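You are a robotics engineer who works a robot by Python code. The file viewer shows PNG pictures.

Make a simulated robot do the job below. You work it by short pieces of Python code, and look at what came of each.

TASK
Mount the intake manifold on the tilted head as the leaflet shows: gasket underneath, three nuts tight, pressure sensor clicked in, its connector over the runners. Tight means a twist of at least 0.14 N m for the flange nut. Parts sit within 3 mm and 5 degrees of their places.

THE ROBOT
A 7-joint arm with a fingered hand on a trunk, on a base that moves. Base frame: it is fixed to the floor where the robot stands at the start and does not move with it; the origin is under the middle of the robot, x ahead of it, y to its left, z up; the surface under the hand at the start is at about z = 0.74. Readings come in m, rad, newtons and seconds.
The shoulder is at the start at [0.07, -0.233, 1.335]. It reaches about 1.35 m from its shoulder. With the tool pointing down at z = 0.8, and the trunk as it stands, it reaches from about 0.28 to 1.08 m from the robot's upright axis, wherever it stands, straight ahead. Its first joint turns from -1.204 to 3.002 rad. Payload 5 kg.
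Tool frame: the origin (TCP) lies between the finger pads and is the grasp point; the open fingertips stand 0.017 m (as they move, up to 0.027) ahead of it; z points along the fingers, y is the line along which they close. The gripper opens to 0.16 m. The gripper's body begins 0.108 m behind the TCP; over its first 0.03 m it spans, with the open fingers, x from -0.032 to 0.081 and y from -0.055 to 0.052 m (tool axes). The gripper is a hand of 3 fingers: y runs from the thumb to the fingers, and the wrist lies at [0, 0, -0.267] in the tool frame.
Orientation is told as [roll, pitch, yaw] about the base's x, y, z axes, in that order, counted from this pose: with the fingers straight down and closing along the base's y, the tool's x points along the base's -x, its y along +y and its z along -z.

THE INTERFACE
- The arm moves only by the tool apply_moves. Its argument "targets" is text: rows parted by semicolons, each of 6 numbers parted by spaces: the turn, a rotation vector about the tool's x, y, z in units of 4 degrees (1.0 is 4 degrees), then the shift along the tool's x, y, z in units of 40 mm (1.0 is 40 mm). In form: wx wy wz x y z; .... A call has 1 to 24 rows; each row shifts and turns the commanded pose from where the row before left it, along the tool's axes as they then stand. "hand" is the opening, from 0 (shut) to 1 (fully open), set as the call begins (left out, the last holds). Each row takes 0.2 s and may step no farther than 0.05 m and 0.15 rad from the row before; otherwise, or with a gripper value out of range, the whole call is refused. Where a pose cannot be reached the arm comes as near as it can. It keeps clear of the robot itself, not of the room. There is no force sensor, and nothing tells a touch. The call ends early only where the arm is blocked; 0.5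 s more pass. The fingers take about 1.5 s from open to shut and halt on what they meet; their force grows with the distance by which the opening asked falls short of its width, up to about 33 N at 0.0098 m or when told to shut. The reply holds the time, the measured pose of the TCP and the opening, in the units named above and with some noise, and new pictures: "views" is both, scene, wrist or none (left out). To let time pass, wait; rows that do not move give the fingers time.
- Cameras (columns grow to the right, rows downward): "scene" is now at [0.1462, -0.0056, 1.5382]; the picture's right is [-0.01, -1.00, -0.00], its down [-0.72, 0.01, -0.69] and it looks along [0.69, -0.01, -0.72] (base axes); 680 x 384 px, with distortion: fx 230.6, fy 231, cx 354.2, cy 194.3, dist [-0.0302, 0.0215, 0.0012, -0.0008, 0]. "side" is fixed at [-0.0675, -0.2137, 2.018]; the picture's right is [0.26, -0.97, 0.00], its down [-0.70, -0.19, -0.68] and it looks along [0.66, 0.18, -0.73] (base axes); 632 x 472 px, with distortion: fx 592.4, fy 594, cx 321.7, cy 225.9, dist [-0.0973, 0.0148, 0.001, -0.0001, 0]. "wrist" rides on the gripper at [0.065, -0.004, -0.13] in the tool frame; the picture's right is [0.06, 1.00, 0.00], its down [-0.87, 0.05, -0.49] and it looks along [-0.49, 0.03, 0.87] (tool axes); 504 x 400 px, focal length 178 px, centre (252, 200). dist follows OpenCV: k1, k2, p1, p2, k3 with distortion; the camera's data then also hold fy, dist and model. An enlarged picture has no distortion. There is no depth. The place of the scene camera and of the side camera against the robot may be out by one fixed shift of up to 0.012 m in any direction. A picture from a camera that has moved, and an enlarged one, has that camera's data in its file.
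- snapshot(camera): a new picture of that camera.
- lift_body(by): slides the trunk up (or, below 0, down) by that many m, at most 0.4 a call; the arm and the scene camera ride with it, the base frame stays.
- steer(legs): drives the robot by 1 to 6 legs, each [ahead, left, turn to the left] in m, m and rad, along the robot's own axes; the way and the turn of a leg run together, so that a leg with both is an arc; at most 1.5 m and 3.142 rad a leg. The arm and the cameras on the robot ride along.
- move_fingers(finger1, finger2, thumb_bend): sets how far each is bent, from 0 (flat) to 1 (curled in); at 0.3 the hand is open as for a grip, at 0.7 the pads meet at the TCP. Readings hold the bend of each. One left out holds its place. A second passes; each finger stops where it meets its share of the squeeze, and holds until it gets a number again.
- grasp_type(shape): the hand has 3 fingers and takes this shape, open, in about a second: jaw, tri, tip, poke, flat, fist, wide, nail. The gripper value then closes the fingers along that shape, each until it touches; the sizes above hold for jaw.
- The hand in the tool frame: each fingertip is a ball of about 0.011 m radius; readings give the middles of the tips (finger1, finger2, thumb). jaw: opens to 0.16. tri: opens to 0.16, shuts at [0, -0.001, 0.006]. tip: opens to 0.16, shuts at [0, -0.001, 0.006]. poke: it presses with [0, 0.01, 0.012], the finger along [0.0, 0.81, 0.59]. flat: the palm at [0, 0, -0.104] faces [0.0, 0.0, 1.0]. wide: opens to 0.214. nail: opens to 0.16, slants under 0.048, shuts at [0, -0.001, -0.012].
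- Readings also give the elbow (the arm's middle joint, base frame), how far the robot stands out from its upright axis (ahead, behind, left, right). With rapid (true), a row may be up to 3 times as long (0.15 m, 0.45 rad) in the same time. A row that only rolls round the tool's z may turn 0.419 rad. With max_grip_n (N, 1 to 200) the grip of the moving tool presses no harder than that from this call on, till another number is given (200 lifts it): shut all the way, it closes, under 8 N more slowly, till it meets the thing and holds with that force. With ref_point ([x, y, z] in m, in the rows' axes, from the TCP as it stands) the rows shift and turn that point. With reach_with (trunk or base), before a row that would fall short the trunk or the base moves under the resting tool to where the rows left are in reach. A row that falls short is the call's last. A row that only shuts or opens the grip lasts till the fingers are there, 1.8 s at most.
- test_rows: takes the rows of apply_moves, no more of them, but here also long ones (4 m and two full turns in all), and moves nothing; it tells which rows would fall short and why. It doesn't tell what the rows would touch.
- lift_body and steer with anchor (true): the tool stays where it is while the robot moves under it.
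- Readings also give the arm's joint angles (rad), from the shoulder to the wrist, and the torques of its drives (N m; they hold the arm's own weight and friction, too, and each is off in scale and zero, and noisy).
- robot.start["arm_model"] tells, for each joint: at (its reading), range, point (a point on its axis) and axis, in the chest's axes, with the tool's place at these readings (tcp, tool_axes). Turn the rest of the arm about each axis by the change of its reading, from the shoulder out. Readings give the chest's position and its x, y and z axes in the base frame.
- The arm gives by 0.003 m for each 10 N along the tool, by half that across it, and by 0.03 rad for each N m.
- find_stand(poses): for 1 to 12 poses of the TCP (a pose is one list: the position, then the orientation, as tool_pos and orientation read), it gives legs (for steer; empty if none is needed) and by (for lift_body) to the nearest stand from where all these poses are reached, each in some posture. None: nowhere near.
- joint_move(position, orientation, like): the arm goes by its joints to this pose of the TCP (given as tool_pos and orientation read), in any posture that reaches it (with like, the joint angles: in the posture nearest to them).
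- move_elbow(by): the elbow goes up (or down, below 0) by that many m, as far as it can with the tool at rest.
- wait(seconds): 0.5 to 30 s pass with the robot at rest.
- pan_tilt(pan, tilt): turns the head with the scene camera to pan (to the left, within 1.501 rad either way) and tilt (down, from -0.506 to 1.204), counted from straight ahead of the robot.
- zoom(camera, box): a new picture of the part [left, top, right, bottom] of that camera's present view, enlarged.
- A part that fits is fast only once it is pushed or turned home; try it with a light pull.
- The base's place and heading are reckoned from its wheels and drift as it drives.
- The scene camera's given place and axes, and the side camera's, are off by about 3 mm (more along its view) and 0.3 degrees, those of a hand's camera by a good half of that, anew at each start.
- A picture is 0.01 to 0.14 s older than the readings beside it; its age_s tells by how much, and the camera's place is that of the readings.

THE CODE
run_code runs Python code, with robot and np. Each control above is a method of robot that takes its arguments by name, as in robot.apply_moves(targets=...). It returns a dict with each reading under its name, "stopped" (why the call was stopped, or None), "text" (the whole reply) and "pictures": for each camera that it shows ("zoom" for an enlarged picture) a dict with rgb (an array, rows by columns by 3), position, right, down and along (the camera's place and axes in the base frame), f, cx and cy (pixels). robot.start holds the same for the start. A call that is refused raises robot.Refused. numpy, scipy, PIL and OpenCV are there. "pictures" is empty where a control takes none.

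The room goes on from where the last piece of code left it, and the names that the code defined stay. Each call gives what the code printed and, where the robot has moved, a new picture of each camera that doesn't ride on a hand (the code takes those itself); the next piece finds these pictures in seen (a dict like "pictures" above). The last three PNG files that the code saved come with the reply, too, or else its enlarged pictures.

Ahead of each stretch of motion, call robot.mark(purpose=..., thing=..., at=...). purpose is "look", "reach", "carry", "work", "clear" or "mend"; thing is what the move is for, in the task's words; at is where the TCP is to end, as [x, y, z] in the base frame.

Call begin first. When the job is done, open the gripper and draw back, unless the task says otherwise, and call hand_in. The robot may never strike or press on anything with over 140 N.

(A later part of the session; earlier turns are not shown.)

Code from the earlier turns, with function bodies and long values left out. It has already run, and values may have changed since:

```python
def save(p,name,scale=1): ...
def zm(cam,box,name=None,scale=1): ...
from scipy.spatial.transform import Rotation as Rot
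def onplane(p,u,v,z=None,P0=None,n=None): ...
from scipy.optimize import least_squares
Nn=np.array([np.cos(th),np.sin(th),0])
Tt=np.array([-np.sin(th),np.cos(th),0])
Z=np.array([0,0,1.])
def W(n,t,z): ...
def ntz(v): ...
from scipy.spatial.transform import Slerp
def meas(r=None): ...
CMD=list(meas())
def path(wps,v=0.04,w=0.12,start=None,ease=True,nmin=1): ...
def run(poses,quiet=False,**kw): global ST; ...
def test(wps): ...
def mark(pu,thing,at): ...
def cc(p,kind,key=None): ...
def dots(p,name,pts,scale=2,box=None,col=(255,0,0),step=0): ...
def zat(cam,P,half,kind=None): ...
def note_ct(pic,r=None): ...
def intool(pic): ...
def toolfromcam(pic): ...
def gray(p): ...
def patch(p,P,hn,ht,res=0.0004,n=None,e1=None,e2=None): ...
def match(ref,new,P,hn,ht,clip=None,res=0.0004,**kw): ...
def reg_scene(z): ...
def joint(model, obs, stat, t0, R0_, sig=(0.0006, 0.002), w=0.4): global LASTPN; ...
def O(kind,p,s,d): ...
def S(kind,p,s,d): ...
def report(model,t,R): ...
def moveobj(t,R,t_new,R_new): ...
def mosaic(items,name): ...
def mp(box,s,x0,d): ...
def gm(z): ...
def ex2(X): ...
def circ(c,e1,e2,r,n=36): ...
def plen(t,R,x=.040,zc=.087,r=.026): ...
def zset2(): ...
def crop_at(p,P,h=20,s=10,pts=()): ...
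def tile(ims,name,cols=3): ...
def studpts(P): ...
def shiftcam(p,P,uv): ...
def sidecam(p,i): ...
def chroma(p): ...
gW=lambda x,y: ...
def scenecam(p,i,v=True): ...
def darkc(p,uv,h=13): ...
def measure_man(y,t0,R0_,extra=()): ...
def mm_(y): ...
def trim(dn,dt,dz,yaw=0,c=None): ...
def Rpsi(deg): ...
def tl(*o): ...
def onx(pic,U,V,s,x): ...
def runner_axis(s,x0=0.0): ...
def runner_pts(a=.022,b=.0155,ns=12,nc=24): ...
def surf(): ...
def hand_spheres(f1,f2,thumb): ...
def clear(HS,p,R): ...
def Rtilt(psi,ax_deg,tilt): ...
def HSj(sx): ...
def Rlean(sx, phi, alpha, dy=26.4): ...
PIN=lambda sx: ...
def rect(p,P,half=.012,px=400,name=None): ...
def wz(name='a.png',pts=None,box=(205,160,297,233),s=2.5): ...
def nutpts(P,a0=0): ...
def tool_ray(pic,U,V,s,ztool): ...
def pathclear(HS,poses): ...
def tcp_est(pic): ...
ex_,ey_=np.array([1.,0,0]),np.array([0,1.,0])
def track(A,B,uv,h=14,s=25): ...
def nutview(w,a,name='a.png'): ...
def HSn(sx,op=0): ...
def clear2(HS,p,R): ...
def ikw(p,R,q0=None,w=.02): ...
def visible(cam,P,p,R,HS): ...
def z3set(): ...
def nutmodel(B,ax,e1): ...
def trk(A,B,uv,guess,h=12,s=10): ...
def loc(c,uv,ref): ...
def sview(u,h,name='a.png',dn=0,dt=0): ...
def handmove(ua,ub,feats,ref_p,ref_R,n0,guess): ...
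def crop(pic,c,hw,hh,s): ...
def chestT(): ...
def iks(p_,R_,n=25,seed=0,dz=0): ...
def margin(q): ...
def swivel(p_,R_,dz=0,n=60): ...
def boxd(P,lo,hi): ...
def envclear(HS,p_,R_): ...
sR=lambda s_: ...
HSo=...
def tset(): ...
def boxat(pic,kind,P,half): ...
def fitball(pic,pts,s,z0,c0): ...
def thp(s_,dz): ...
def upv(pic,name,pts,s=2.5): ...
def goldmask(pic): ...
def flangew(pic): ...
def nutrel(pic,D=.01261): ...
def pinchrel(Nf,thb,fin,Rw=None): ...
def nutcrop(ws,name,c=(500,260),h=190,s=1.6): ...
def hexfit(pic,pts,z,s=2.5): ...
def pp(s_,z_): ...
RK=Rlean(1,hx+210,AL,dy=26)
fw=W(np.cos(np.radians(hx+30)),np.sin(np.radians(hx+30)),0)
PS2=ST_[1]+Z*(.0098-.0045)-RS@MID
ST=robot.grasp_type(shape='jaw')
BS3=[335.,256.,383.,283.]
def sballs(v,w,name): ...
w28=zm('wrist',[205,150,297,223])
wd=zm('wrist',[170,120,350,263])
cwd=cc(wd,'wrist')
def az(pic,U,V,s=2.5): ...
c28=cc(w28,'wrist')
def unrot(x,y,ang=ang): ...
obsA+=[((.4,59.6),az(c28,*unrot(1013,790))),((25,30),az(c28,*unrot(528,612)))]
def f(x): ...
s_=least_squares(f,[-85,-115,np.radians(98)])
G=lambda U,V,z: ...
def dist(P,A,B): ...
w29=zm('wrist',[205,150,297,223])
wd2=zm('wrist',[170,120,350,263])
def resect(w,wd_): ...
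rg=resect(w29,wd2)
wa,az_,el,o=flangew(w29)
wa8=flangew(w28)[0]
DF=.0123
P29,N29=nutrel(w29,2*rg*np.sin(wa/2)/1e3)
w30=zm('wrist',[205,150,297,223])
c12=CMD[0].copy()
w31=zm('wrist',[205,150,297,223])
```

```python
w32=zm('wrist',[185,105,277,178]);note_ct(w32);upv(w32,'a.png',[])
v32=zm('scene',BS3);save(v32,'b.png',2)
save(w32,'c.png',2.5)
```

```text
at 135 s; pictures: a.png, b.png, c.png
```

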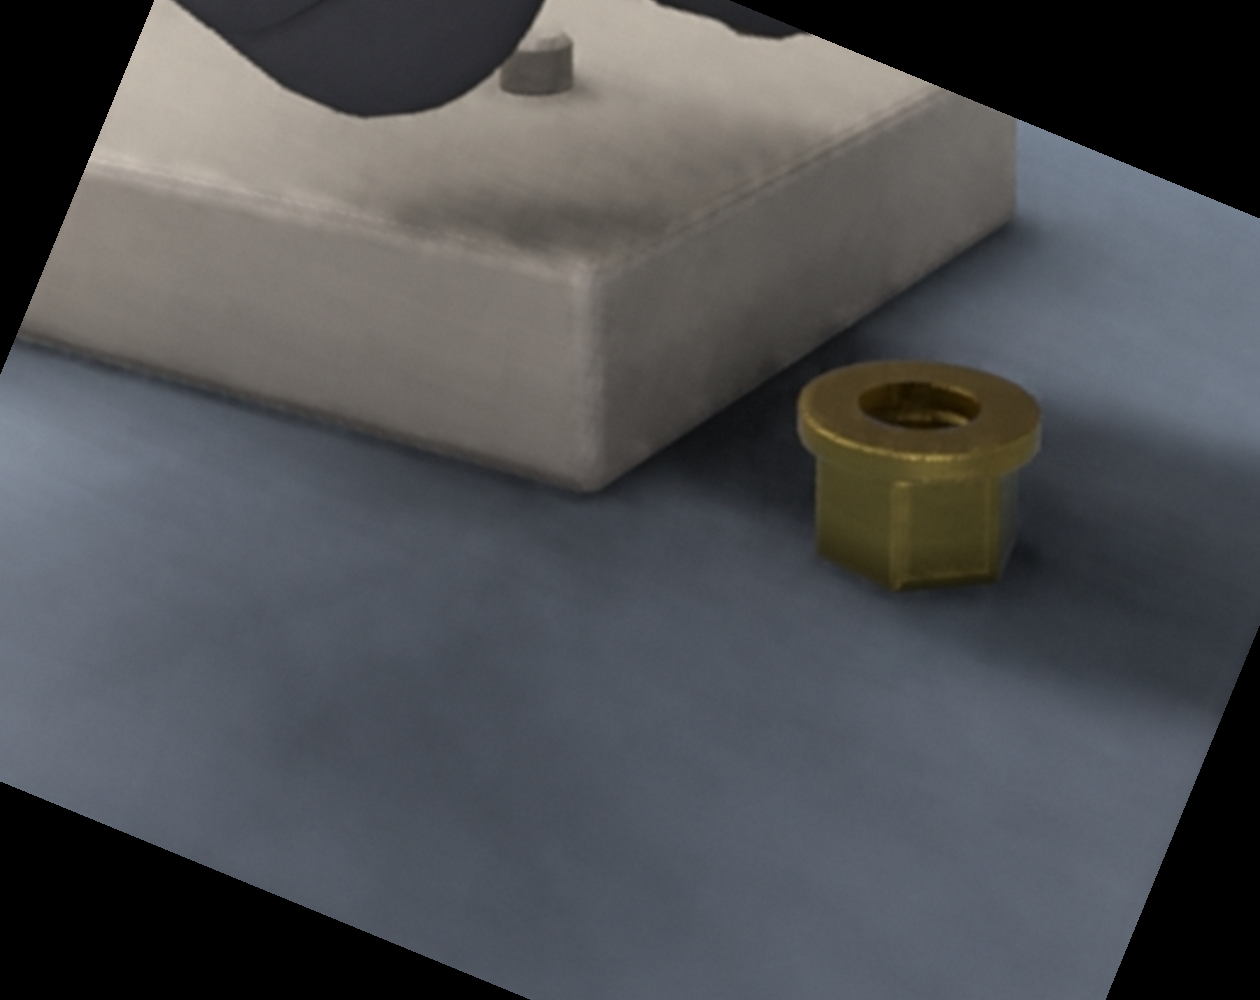

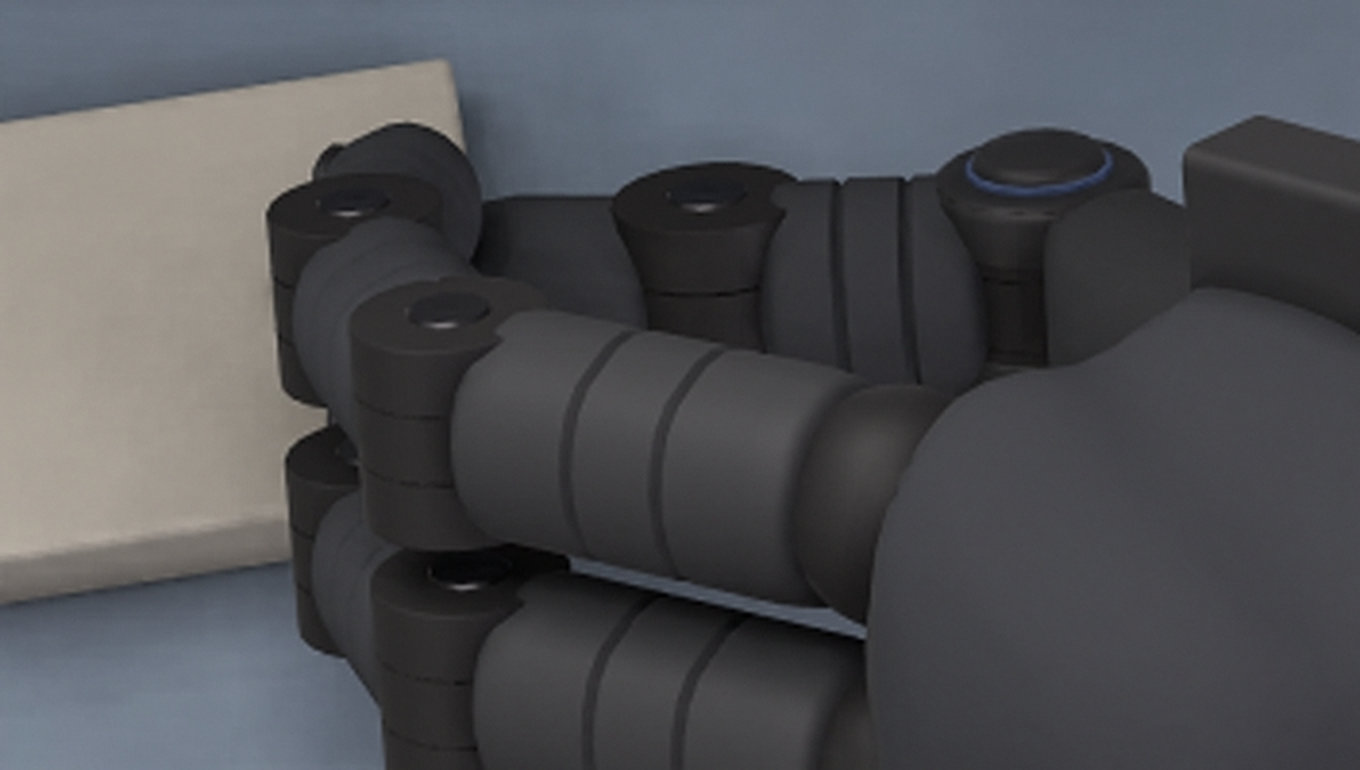

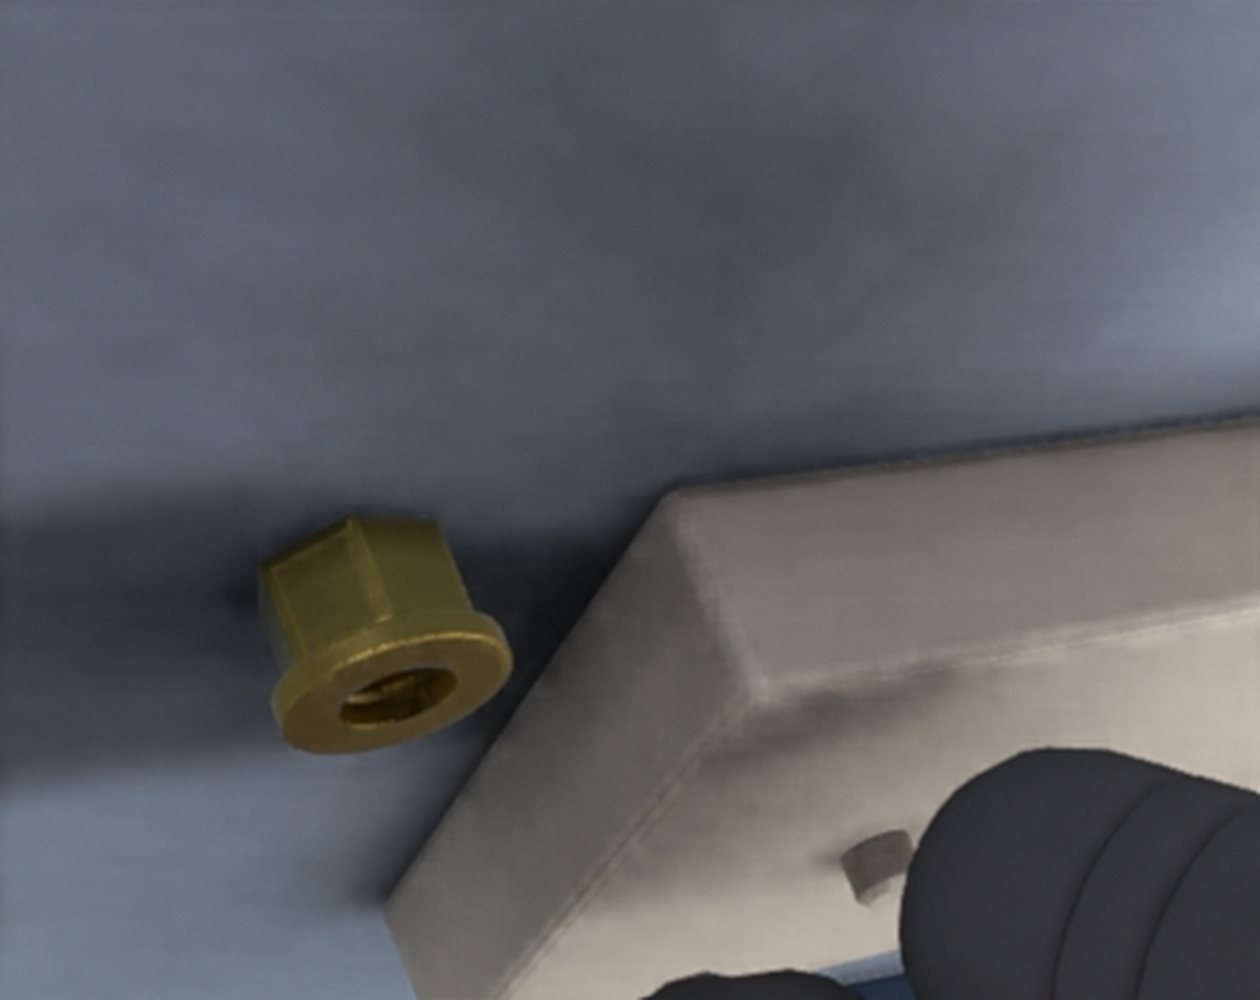

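```python
c32=cc(w32,'wrist');G=lambda U,V,z:onplane(c32,(U+.5)/2.5-.5,(V+.5)/2.5-.5,z=z)
for zb in(.7395,.7405,.7415):
    A_=G(674,492,zb);B_=G(385,905,zb);C_=G(1250,412,zb);Nf=G(398,698,zb+.0081)
    ea=(B_-A_)/np.linalg.norm(B_-A_)
    print(zb,'corner',ntz(A_),'len',np.linalg.norm(B_-A_),'dir',ntz(ea),ntz((C_-A_)/np.linalg.norm(C_-A_)),'nut',ntz(Nf),'along wall',(Nf-A_)@ea*1e3,'off wall',(Nf-A_)@np.cross(ea,Z)*1e3,'flange dia',np.linalg.norm(G(275,715,zb+.0081)-G(513,655,zb+.0081))*1e3)
b=robot.snapshot(camera='scene')['pictures']['scene']
for uv in[(125,307),(512,305),(457,179),(300,308)]: print(ntz(onplane(cc(b,'scene'),*uv,z=.7405)))
print(ntz(toolfromcam(w32)[0]))
```

```text
0.7395 corner [0.682  0.5136 0.7395] len 0.060029979454894175 dir [0.9904 0.1386 0.    ] [-0.1725  0.985   0.    ] nut [0.6889 0.4946 0.7476] along wall 4.205930711320001 off wall 19.81532855601778 flange dia 13.824253867116722
0.7405 corner [0.6803 0.5121 0.7405] len 0.05906108567829522 dir [0.9904 0.1386 0.    ] [-0.1725  0.985   0.    ] nut [0.6868 0.4932 0.7486] along wall 3.8484696754852514 off wall 19.639374921944178 flange dia 13.567570547700708
0.7415 corner [0.6787 0.5106 0.7415] len 0.05809219190169637 dir [0.9904 0.1386 0.    ] [-0.1725  0.985   0.    ] nut [0.6848 0.4918 0.7496] along wall 3.4910086396507034 off wall 19.463421287870506 flange dia 13.310887228284665
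[0.5764 1.2648 0.7405]
[ 0.5687 -0.0168  0.7405]
[ 1.1851 -0.0282  0.7405]
[0.5665 0.684  0.7405]
[0.6862 0.5139 0.7823]
at 135 s; pictures: none, as the robot has not moved
```

```python
NI=W(.6862,.4928,.7486)
RI=Rpsi(98);NOFF=np.array([.0075,-.001,0])
PI_=np.r_[NI[:2],.739]-RI@NOFF
mark('mend','fallen flange nut',PI_)
s7=Slerp([0,1],Rot.from_matrix([CMD[1],RI]))
wp=[(CMD[0]+Z*.012,s7(.1).as_matrix()),(np.r_[PI_[:2],.803],RI)]
ps=path(wp,v=.02,w=.147);q=np.array(ST['joint angles'])
for p_,R_ in ps:
    q,e=ikw(p_,R_,q);print(ntz(p_),envclear(HSj(1),p_,R_),np.round(q,2),round(e,3))
print(envclear(HSo,*ps[-1]))
test(wp)
```

```text
[0.687  0.5098 0.7897] [251.8  54.7  14.7] [ 1.01  0.93 -1.97  2.29  0.19 -0.58 -0.14] 0.0
[0.687  0.5098 0.7953] [237.3  47.   19.2] [ 1.11  0.91 -1.98  2.3  -0.   -0.59 -0.07] 0.0
[0.6869 0.5096 0.7971] [222.1  39.8  20.3] [ 1.21  0.88 -1.99  2.29 -0.18 -0.57 -0.  ] 0.0
[0.6868 0.5092 0.7986] [208.7  33.2  21.3] [ 1.3   0.84 -2.01  2.29 -0.34 -0.54  0.05] 0.0
[0.6866 0.5086 0.7998] [194.5  27.3  22.4] [ 1.37  0.78 -2.02  2.28 -0.49 -0.51  0.1 ] 0.0
[0.6864 0.5078 0.8009] [181.9  22.3  23.6] [ 1.44  0.72 -2.03  2.26 -0.61 -0.46  0.13] 0.0
[0.6861 0.5068 0.8016] [172.   18.3  24.8] [ 1.5   0.65 -2.05  2.25 -0.72 -0.41  0.14] 0.0
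[0.6858 0.5056 0.8022] [165.3  15.4  26.1] [ 1.55  0.58 -2.06  2.22 -0.82 -0.36  0.14] 0.0
[0.6854 0.5042 0.8026] [162.2  13.6  27.5] [ 1.59  0.5  -2.07  2.2  -0.9  -0.31  0.13] 0.0
[0.6849 0.5026 0.8029] [161.7  13.   28.9] [ 1.62  0.42 -2.09  2.18 -0.98 -0.26  0.11] 0.0
[0.6844 0.5009 0.803 ] [159.8  13.   30.5] [ 1.65  0.34 -2.11  2.15 -1.05 -0.22  0.08] 0.0
[0.6842 0.5001 0.803 ] [160.1  13.4  31.2] [ 1.66  0.3  -2.11  2.14 -1.09 -0.2   0.06] 0.0
[160.1 -12.5  31.2]
15 every row is in reach
fingertips at the last pose, as now bent (base frame): [[0.804, 0.216, 0.797], [0.81, 0.245, 0.798], [0.824, 0.226, 0.8]]
at 135 s; pictures: scene, side
```

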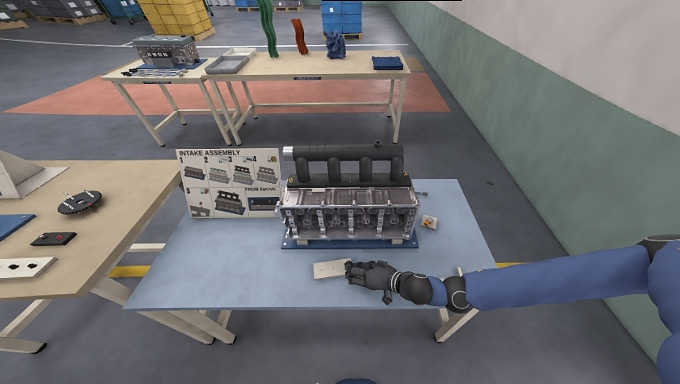

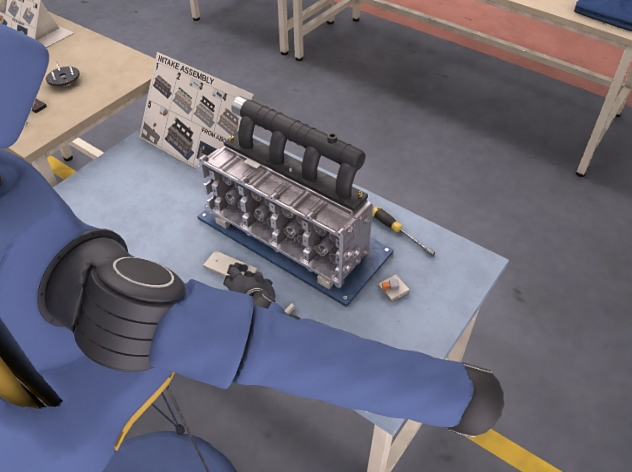

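```python
wp=[(CMD[0]+W(-.003,0,.012),s7(.1).as_matrix()),(np.r_[(PI_-Nn*.028)[:2],.803],RI)]
r=run(path(wp,v=.02,w=.147))
ST=robot.grasp_type(shape='nail')
c13=CMD[0].copy();e13=np.r_[PI_[:2],.783]
r=run([(c13+(e13-c13)*s_,RI) for s_ in(.03,.1,.2,.33,.48,.63,.77,.88,.96,1)],hand=.11,max_grip_n=200)
w33=zm('wrist',[205,140,297,213]);w33=zm('wrist',[205,140,297,213]);note_ct(w33)
dots(cc(w33,'wrist'),'a.png',circ(NI,Nn,Tt,.0066),2.5)
v33=zm('scene',BS3);dots(cc(v33,'scene'),'b.png',circ(NI,Nn,Tt,.0066),2)
```

```text
t 138.3 stopped None ntz [0.6552 0.5018 0.8054] err mm [-0.93  1.74  2.4 ] rot mrad [ 5.7  2.8 -1.9] w 0.0
  q [1.644, 0.293, -2.101, 2.208, -1.108, -0.237, 0.14] tq [43.36, 0.05, 19.02, 8.69, 0.25, -0.64, 0.28] 
  tips [[0.0153, 0.0077, 0.0047], [-0.0152, 0.0077, 0.0052], [-0.0001, -0.0075, 0.0036]] bend [0.71, 0.71, 0.7]
t 141.7 stopped None ntz [0.6837 0.5014 0.7843] err mm [-0.47  1.33  1.3 ] rot mrad [ 3.4  4.5 -1.9] w 0.023
  q [1.625, 0.297, -2.122, 2.129, -1.079, -0.229, 0.061] tq [44.65, 2.82, 19.66, 8.87, 0.07, -0.69, 0.4] 
  tips [[0.0152, 0.0195, -0.0124], [-0.0148, 0.0192, -0.0119], [-0.0004, -0.0264, -0.013]] bend [0.71, 0.71, 0.53]
at 142 s; pictures: scene, side, a.png, b.png
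```

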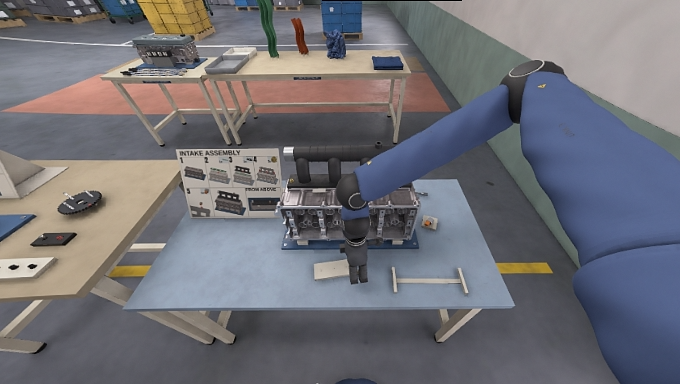

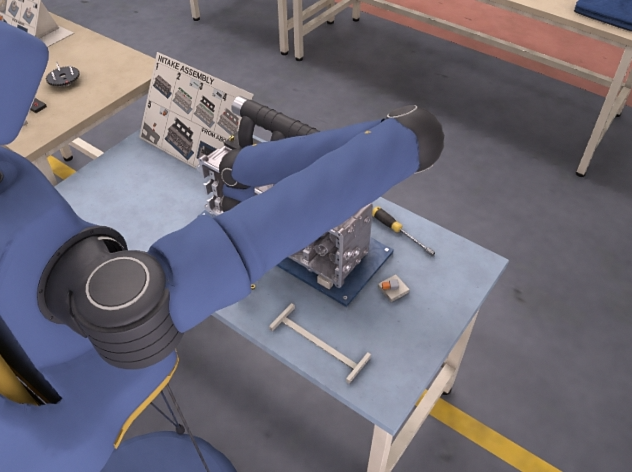

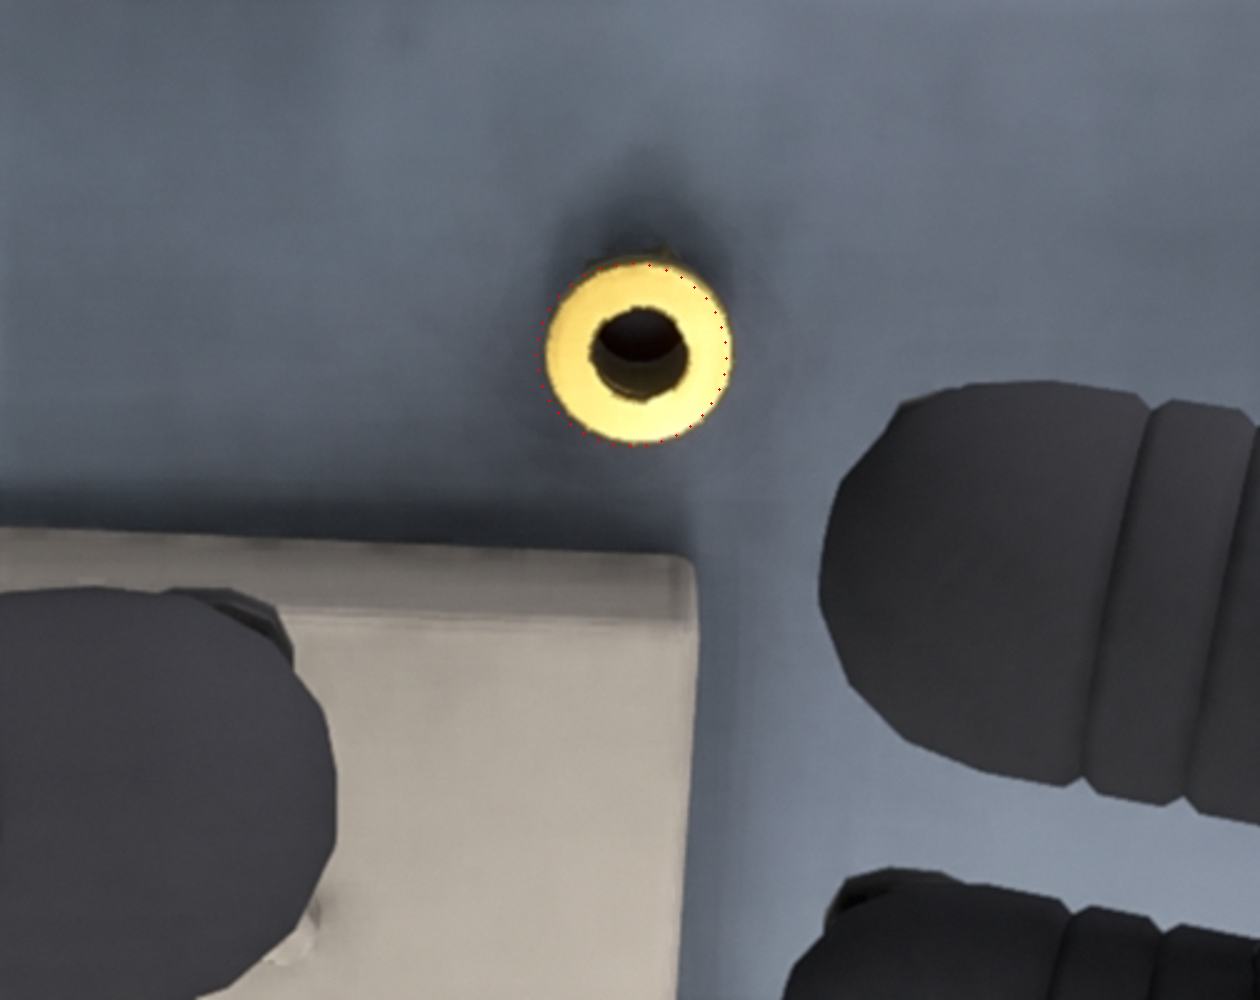

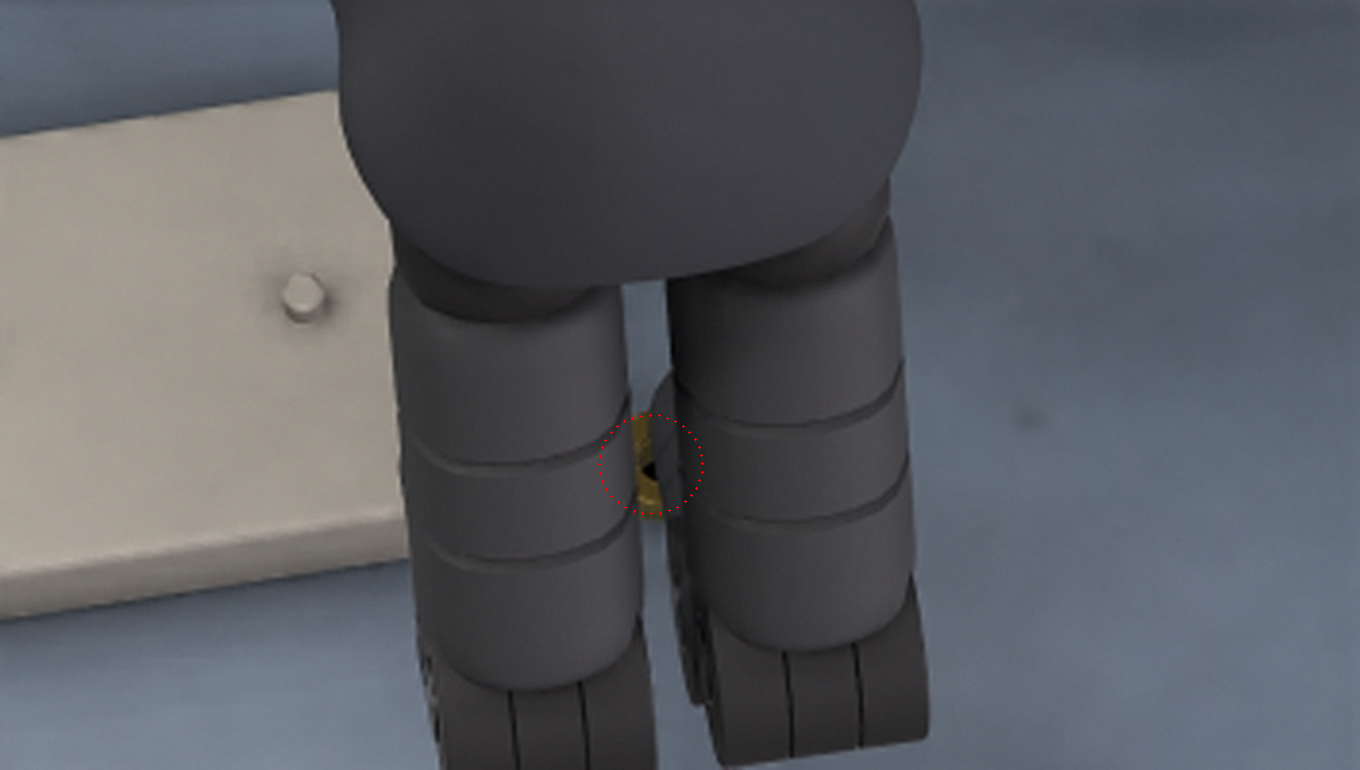

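```python
zc=(toolfromcam(w33)[0][2]+meas()[0][2])/2
nt=tool_ray(w33,639,353,2.5,zc-.7476);print(zc,nt*1e3,[np.round(tool_ray(w33,U,V,2.5,zc-.753)*1e3,1) for U,V in[(320,616),(690,630),(678,990)]])
d=RI@np.array([nt[0]-.0070,nt[1]+.001,0])
c14=CMD[0].copy();e14=np.r_[(c14+d*.8)[:2],.7445]
r=run([(c14+d*.6-Z*.006,RI),(c14+d*.8-Z*.018,RI),(c14+d*.8-Z*.03,RI),(e14,RI)])
w34=zm('wrist',[205,160,297,233]);note_ct(w34)
zc=(toolfromcam(w34)[0][2]+meas()[0][2])/2
dots(intool(w34),'a.png',circ(np.array([.0073,-.001,zc-.7476]),ex_,ey_,.0066,40),2.5)
```

```text
0.7838375789951327 [ 8.9176 -0.4329 36.2376] [array([-10.2, -22.3,  30.8]), array([-9.7,  4.3, 30.8]), array([-40.8,   5.5,  30.8])]
t 142.9 stopped None ntz [0.6851 0.4992 0.7425] err mm [ 1.15  0.65 -2.  ] rot mrad [ 3.4  4.5 -1.9] w 0.0178
  q [1.567, 0.297, -2.149, 2.084, -1.054, -0.276, 0.016] tq [43.75, 0.45, 19.07, 8.56, 0.18, -0.69, 0.39] 
  tips [[0.0152, 0.0195, -0.0124], [-0.0148, 0.0192, -0.0119], [0.0007, -0.0221, -0.0129]] bend [0.71, 0.71, 0.56]
at 143 s; pictures: scene, side, a.png
```

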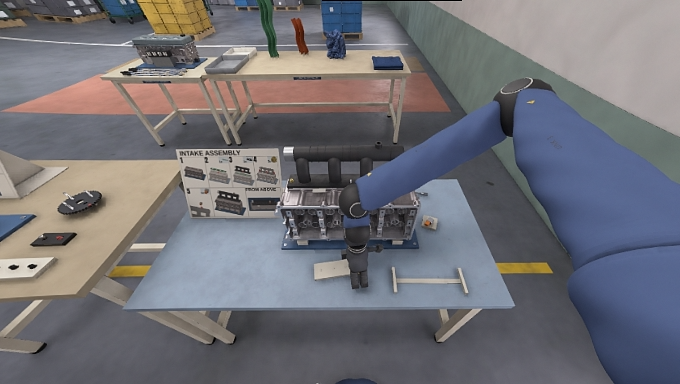

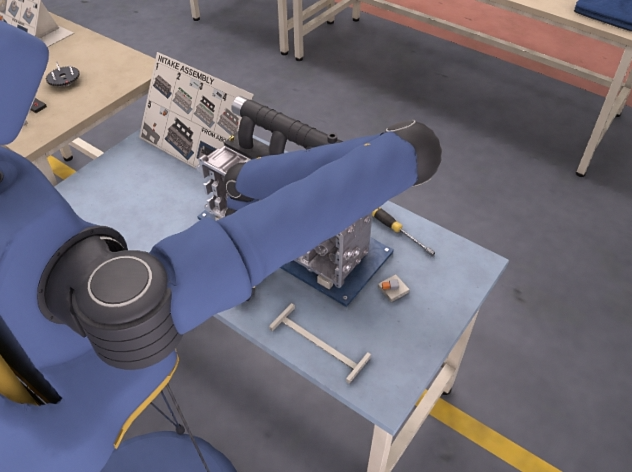

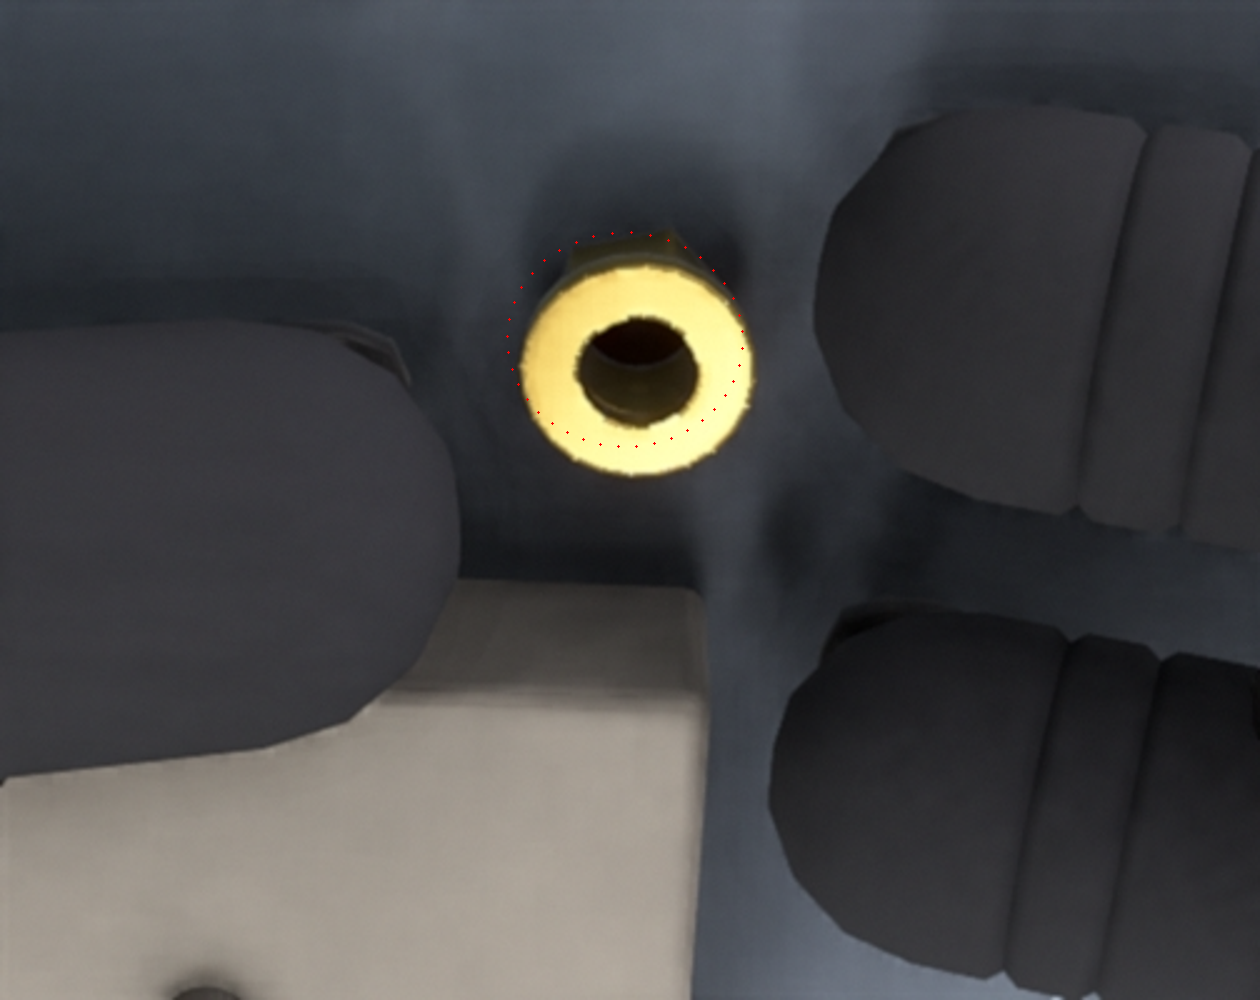

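```python
d=RI@np.array([-.0009,.0003,0]);c15=CMD[0].copy()
r=run([(c15+d-Z*.002,RI),(np.r_[(c15+d)[:2],.7400],RI),(np.r_[(c15+d)[:2],.7385],RI)])
w35=zm('wrist',[205,160,297,233]);note_ct(w35)
zc=(toolfromcam(w35)[0][2]+meas()[0][2])/2;print(zc)
dots(intool(w35),'a.png',circ(np.array([.0073,-.001,zc-.7476]),ex_,ey_,.0066,40),2.5)
```

```text
t 143.8 stopped None ntz [0.6836 0.4992 0.7391] err mm [ 0.05 -0.13  0.6 ] rot mrad [ 3.7  2.5 -1.9] w 0.0177
  q [1.56, 0.293, -2.15, 2.08, -1.054, -0.283, 0.016] tq [43.06, -0.23, 20.67, 10.35, 0.32, -0.52, 0.28] 
  tips [[0.0152, 0.0195, -0.0124], [-0.0148, 0.0192, -0.0119], [0.0007, -0.0221, -0.0129]] bend [0.71, 0.71, 0.56]
0.7396954557130446
at 144 s; pictures: scene, side, a.png
```

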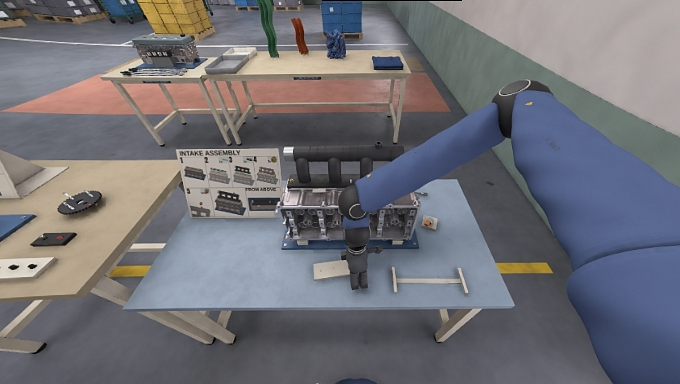

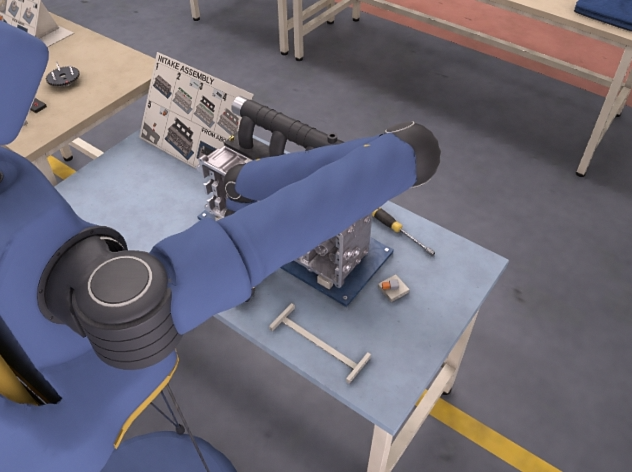

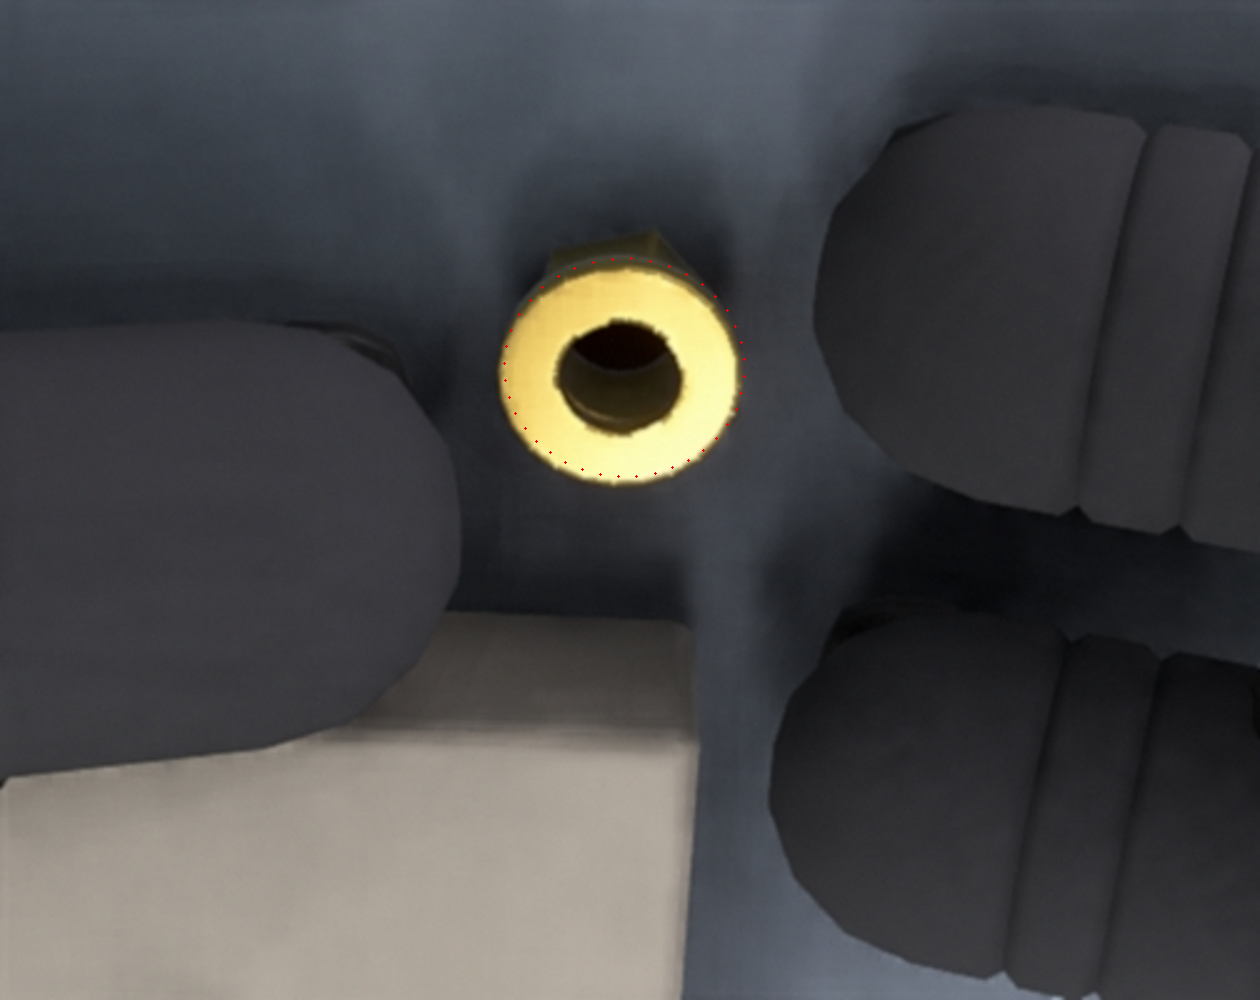

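```python
r=run([(CMD[0]-Z*.0015,RI)])
w36=zm('wrist',[205,160,297,233]);note_ct(w36)
print(trk(w35,w36,(247,150),(0,4),45,12)[0]-np.array([247,150]),trk(w35,w36,(338,262),(0,0),14,6)[0]-np.array([338,262]),trk(w35,w36,(150,140),(0,0),14,6)[0]-np.array([150,140]))
save(w36,'a.png',2.5)
```

```text
t 144.3 stopped None ntz [0.6826 0.4995 0.738 ] err mm [-0.91  0.15  1.  ] rot mrad [ 3.7  2.5 -1.9] w 0.0177
  q [1.559, 0.293, -2.15, 2.08, -1.052, -0.284, 0.016] tq [40.95, -0.47, 18.22, 10.14, 0.54, -0.32, 0.4] 
  tips [[0.0152, 0.0195, -0.0124], [-0.0148, 0.0192, -0.0119], [-0.0006, -0.0197, -0.0132]] bend [0.71, 0.71, 0.57]
Traceback (most recent call last):
  File "code148", line 3, in <module>
    print(trk(w35,w36,(247,150),(0,4),45,12)[0]-np.array([247,150]),trk(w35,w36,(338,262),(0,0),14,6)[0]-np.array([338,262]),trk(w35,w36,(150,140),(0,0),14,6)[0]-np.array([150,140]))
                                                                                                                             ~~~^^^^^^^^^^^^^^^^^^^^^^^^^^^^^^
  File "code87", line 5, in trk
    dx=.5*(M[y,x-1]-M[y,x+1])/(M[y,x-1]-2*M[y,x]+M[y,x+1]);dy=.5*(M[y-1,x]-M[y+1,x])/(M[y-1,x]-2*M[y,x]+M[y+1,x])
                    ~^^^^^^^
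IndexError: index 13 is out of bounds for axis 1 with size 13
at 144 s; pictures: scene, side, 482_zoom.png
```

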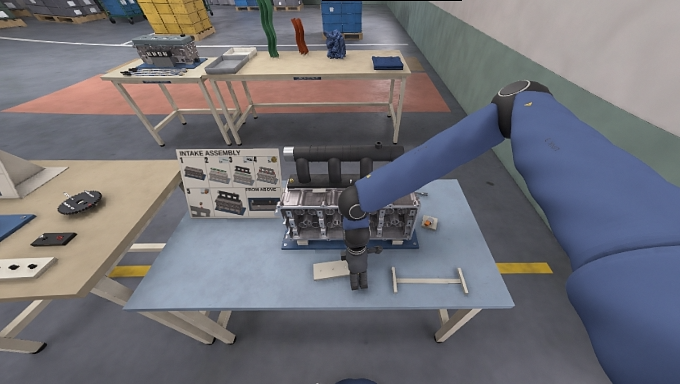

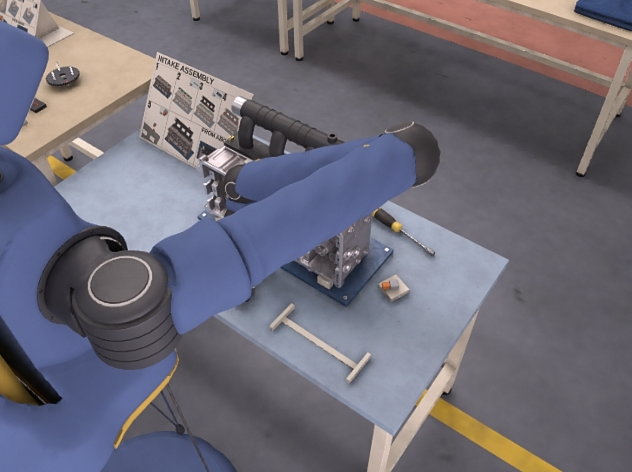

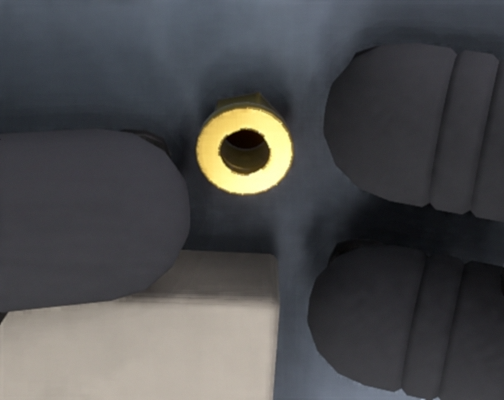

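```python
r=run([(CMD[0].copy(),RI)],hand=0,max_grip_n=5)
w37=zm('wrist',[205,160,297,233]);note_ct(w37)
save(w37,'a.png',2.5)
sd=zat('side',NI,20);save(sd,'b.png',1.5)
```

```text
t 145.0 stopped None ntz [0.682  0.4996 0.7379] err mm [-1.48  0.26  0.9 ] rot mrad [ 3.7  2.5 -1.9] w 0.006
  q [1.559, 0.293, -2.15, 2.08, -1.052, -0.284, 0.017] tq [42.92, 1.41, 18.0, 8.58, 0.06, -0.43, 0.38] 
  tips [[0.0147, 0.0117, -0.0118], [-0.0148, 0.0123, -0.0121], [-0.0002, -0.0148, -0.0126]] bend [0.74, 0.74, 0.6]
at 145 s; pictures: scene, side, a.png, b.png
```

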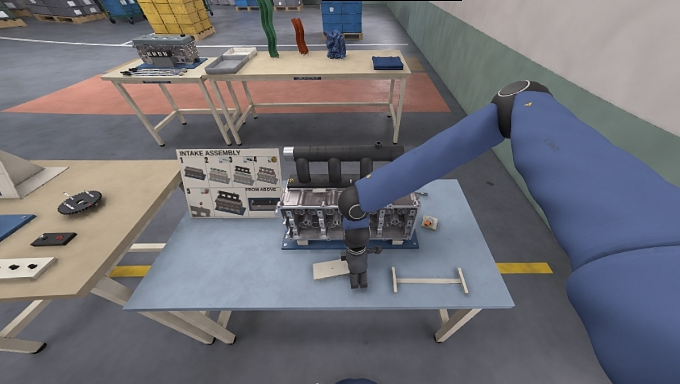

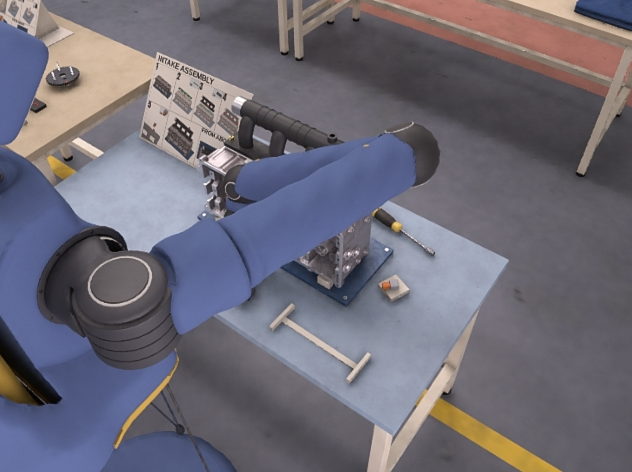

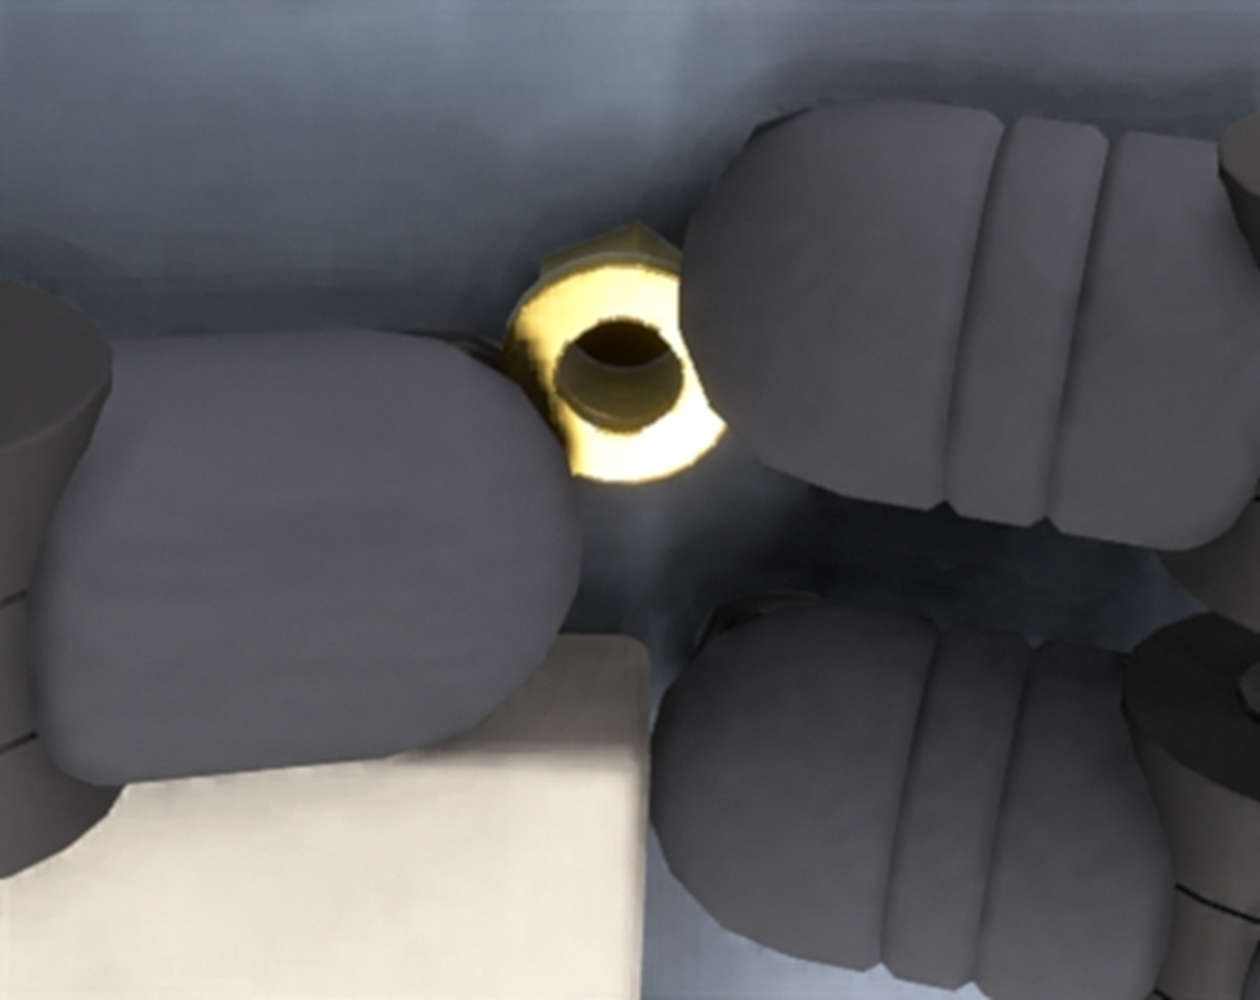

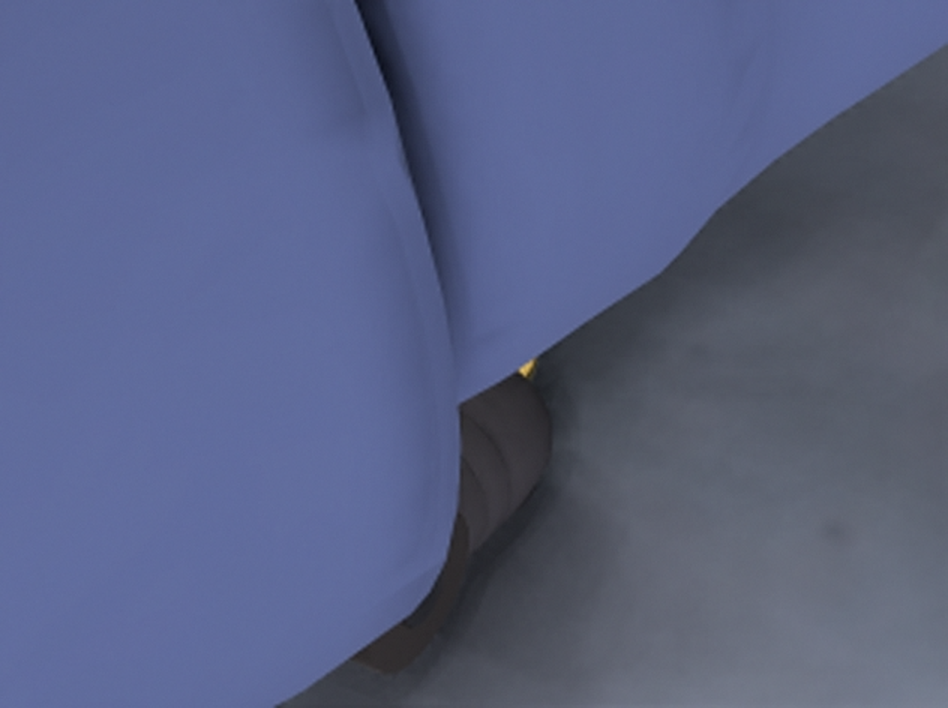

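```python
c16=CMD[0].copy()
r=run([(c16+Z*.004,RI),(c16+W(0,-.001,.011),RI),(c16+W(0,-.005,.017),RI)])
w38=zm('wrist',[205,160,297,233]);note_ct(w38)
save(w38,'a.png',2.5)
```

```text
t 146.4 stopped None ntz [0.6834 0.4935 0.7551] err mm [-0.14 -0.87  1.1 ] rot mrad [ 3.7  2.5 -1.9] w 0.0018
  q [1.58, 0.309, -2.14, 2.105, -1.066, -0.271, 0.024] tq [43.82, 1.01, 20.65, 9.22, 0.19, -0.34, 0.33] 
  tips [[0.0147, 0.0117, -0.0118], [-0.0157, 0.0086, -0.0135], [-0.0005, -0.0142, -0.014]] bend [0.74, 0.75, 0.6]
at 146 s; pictures: scene, side, a.png
```

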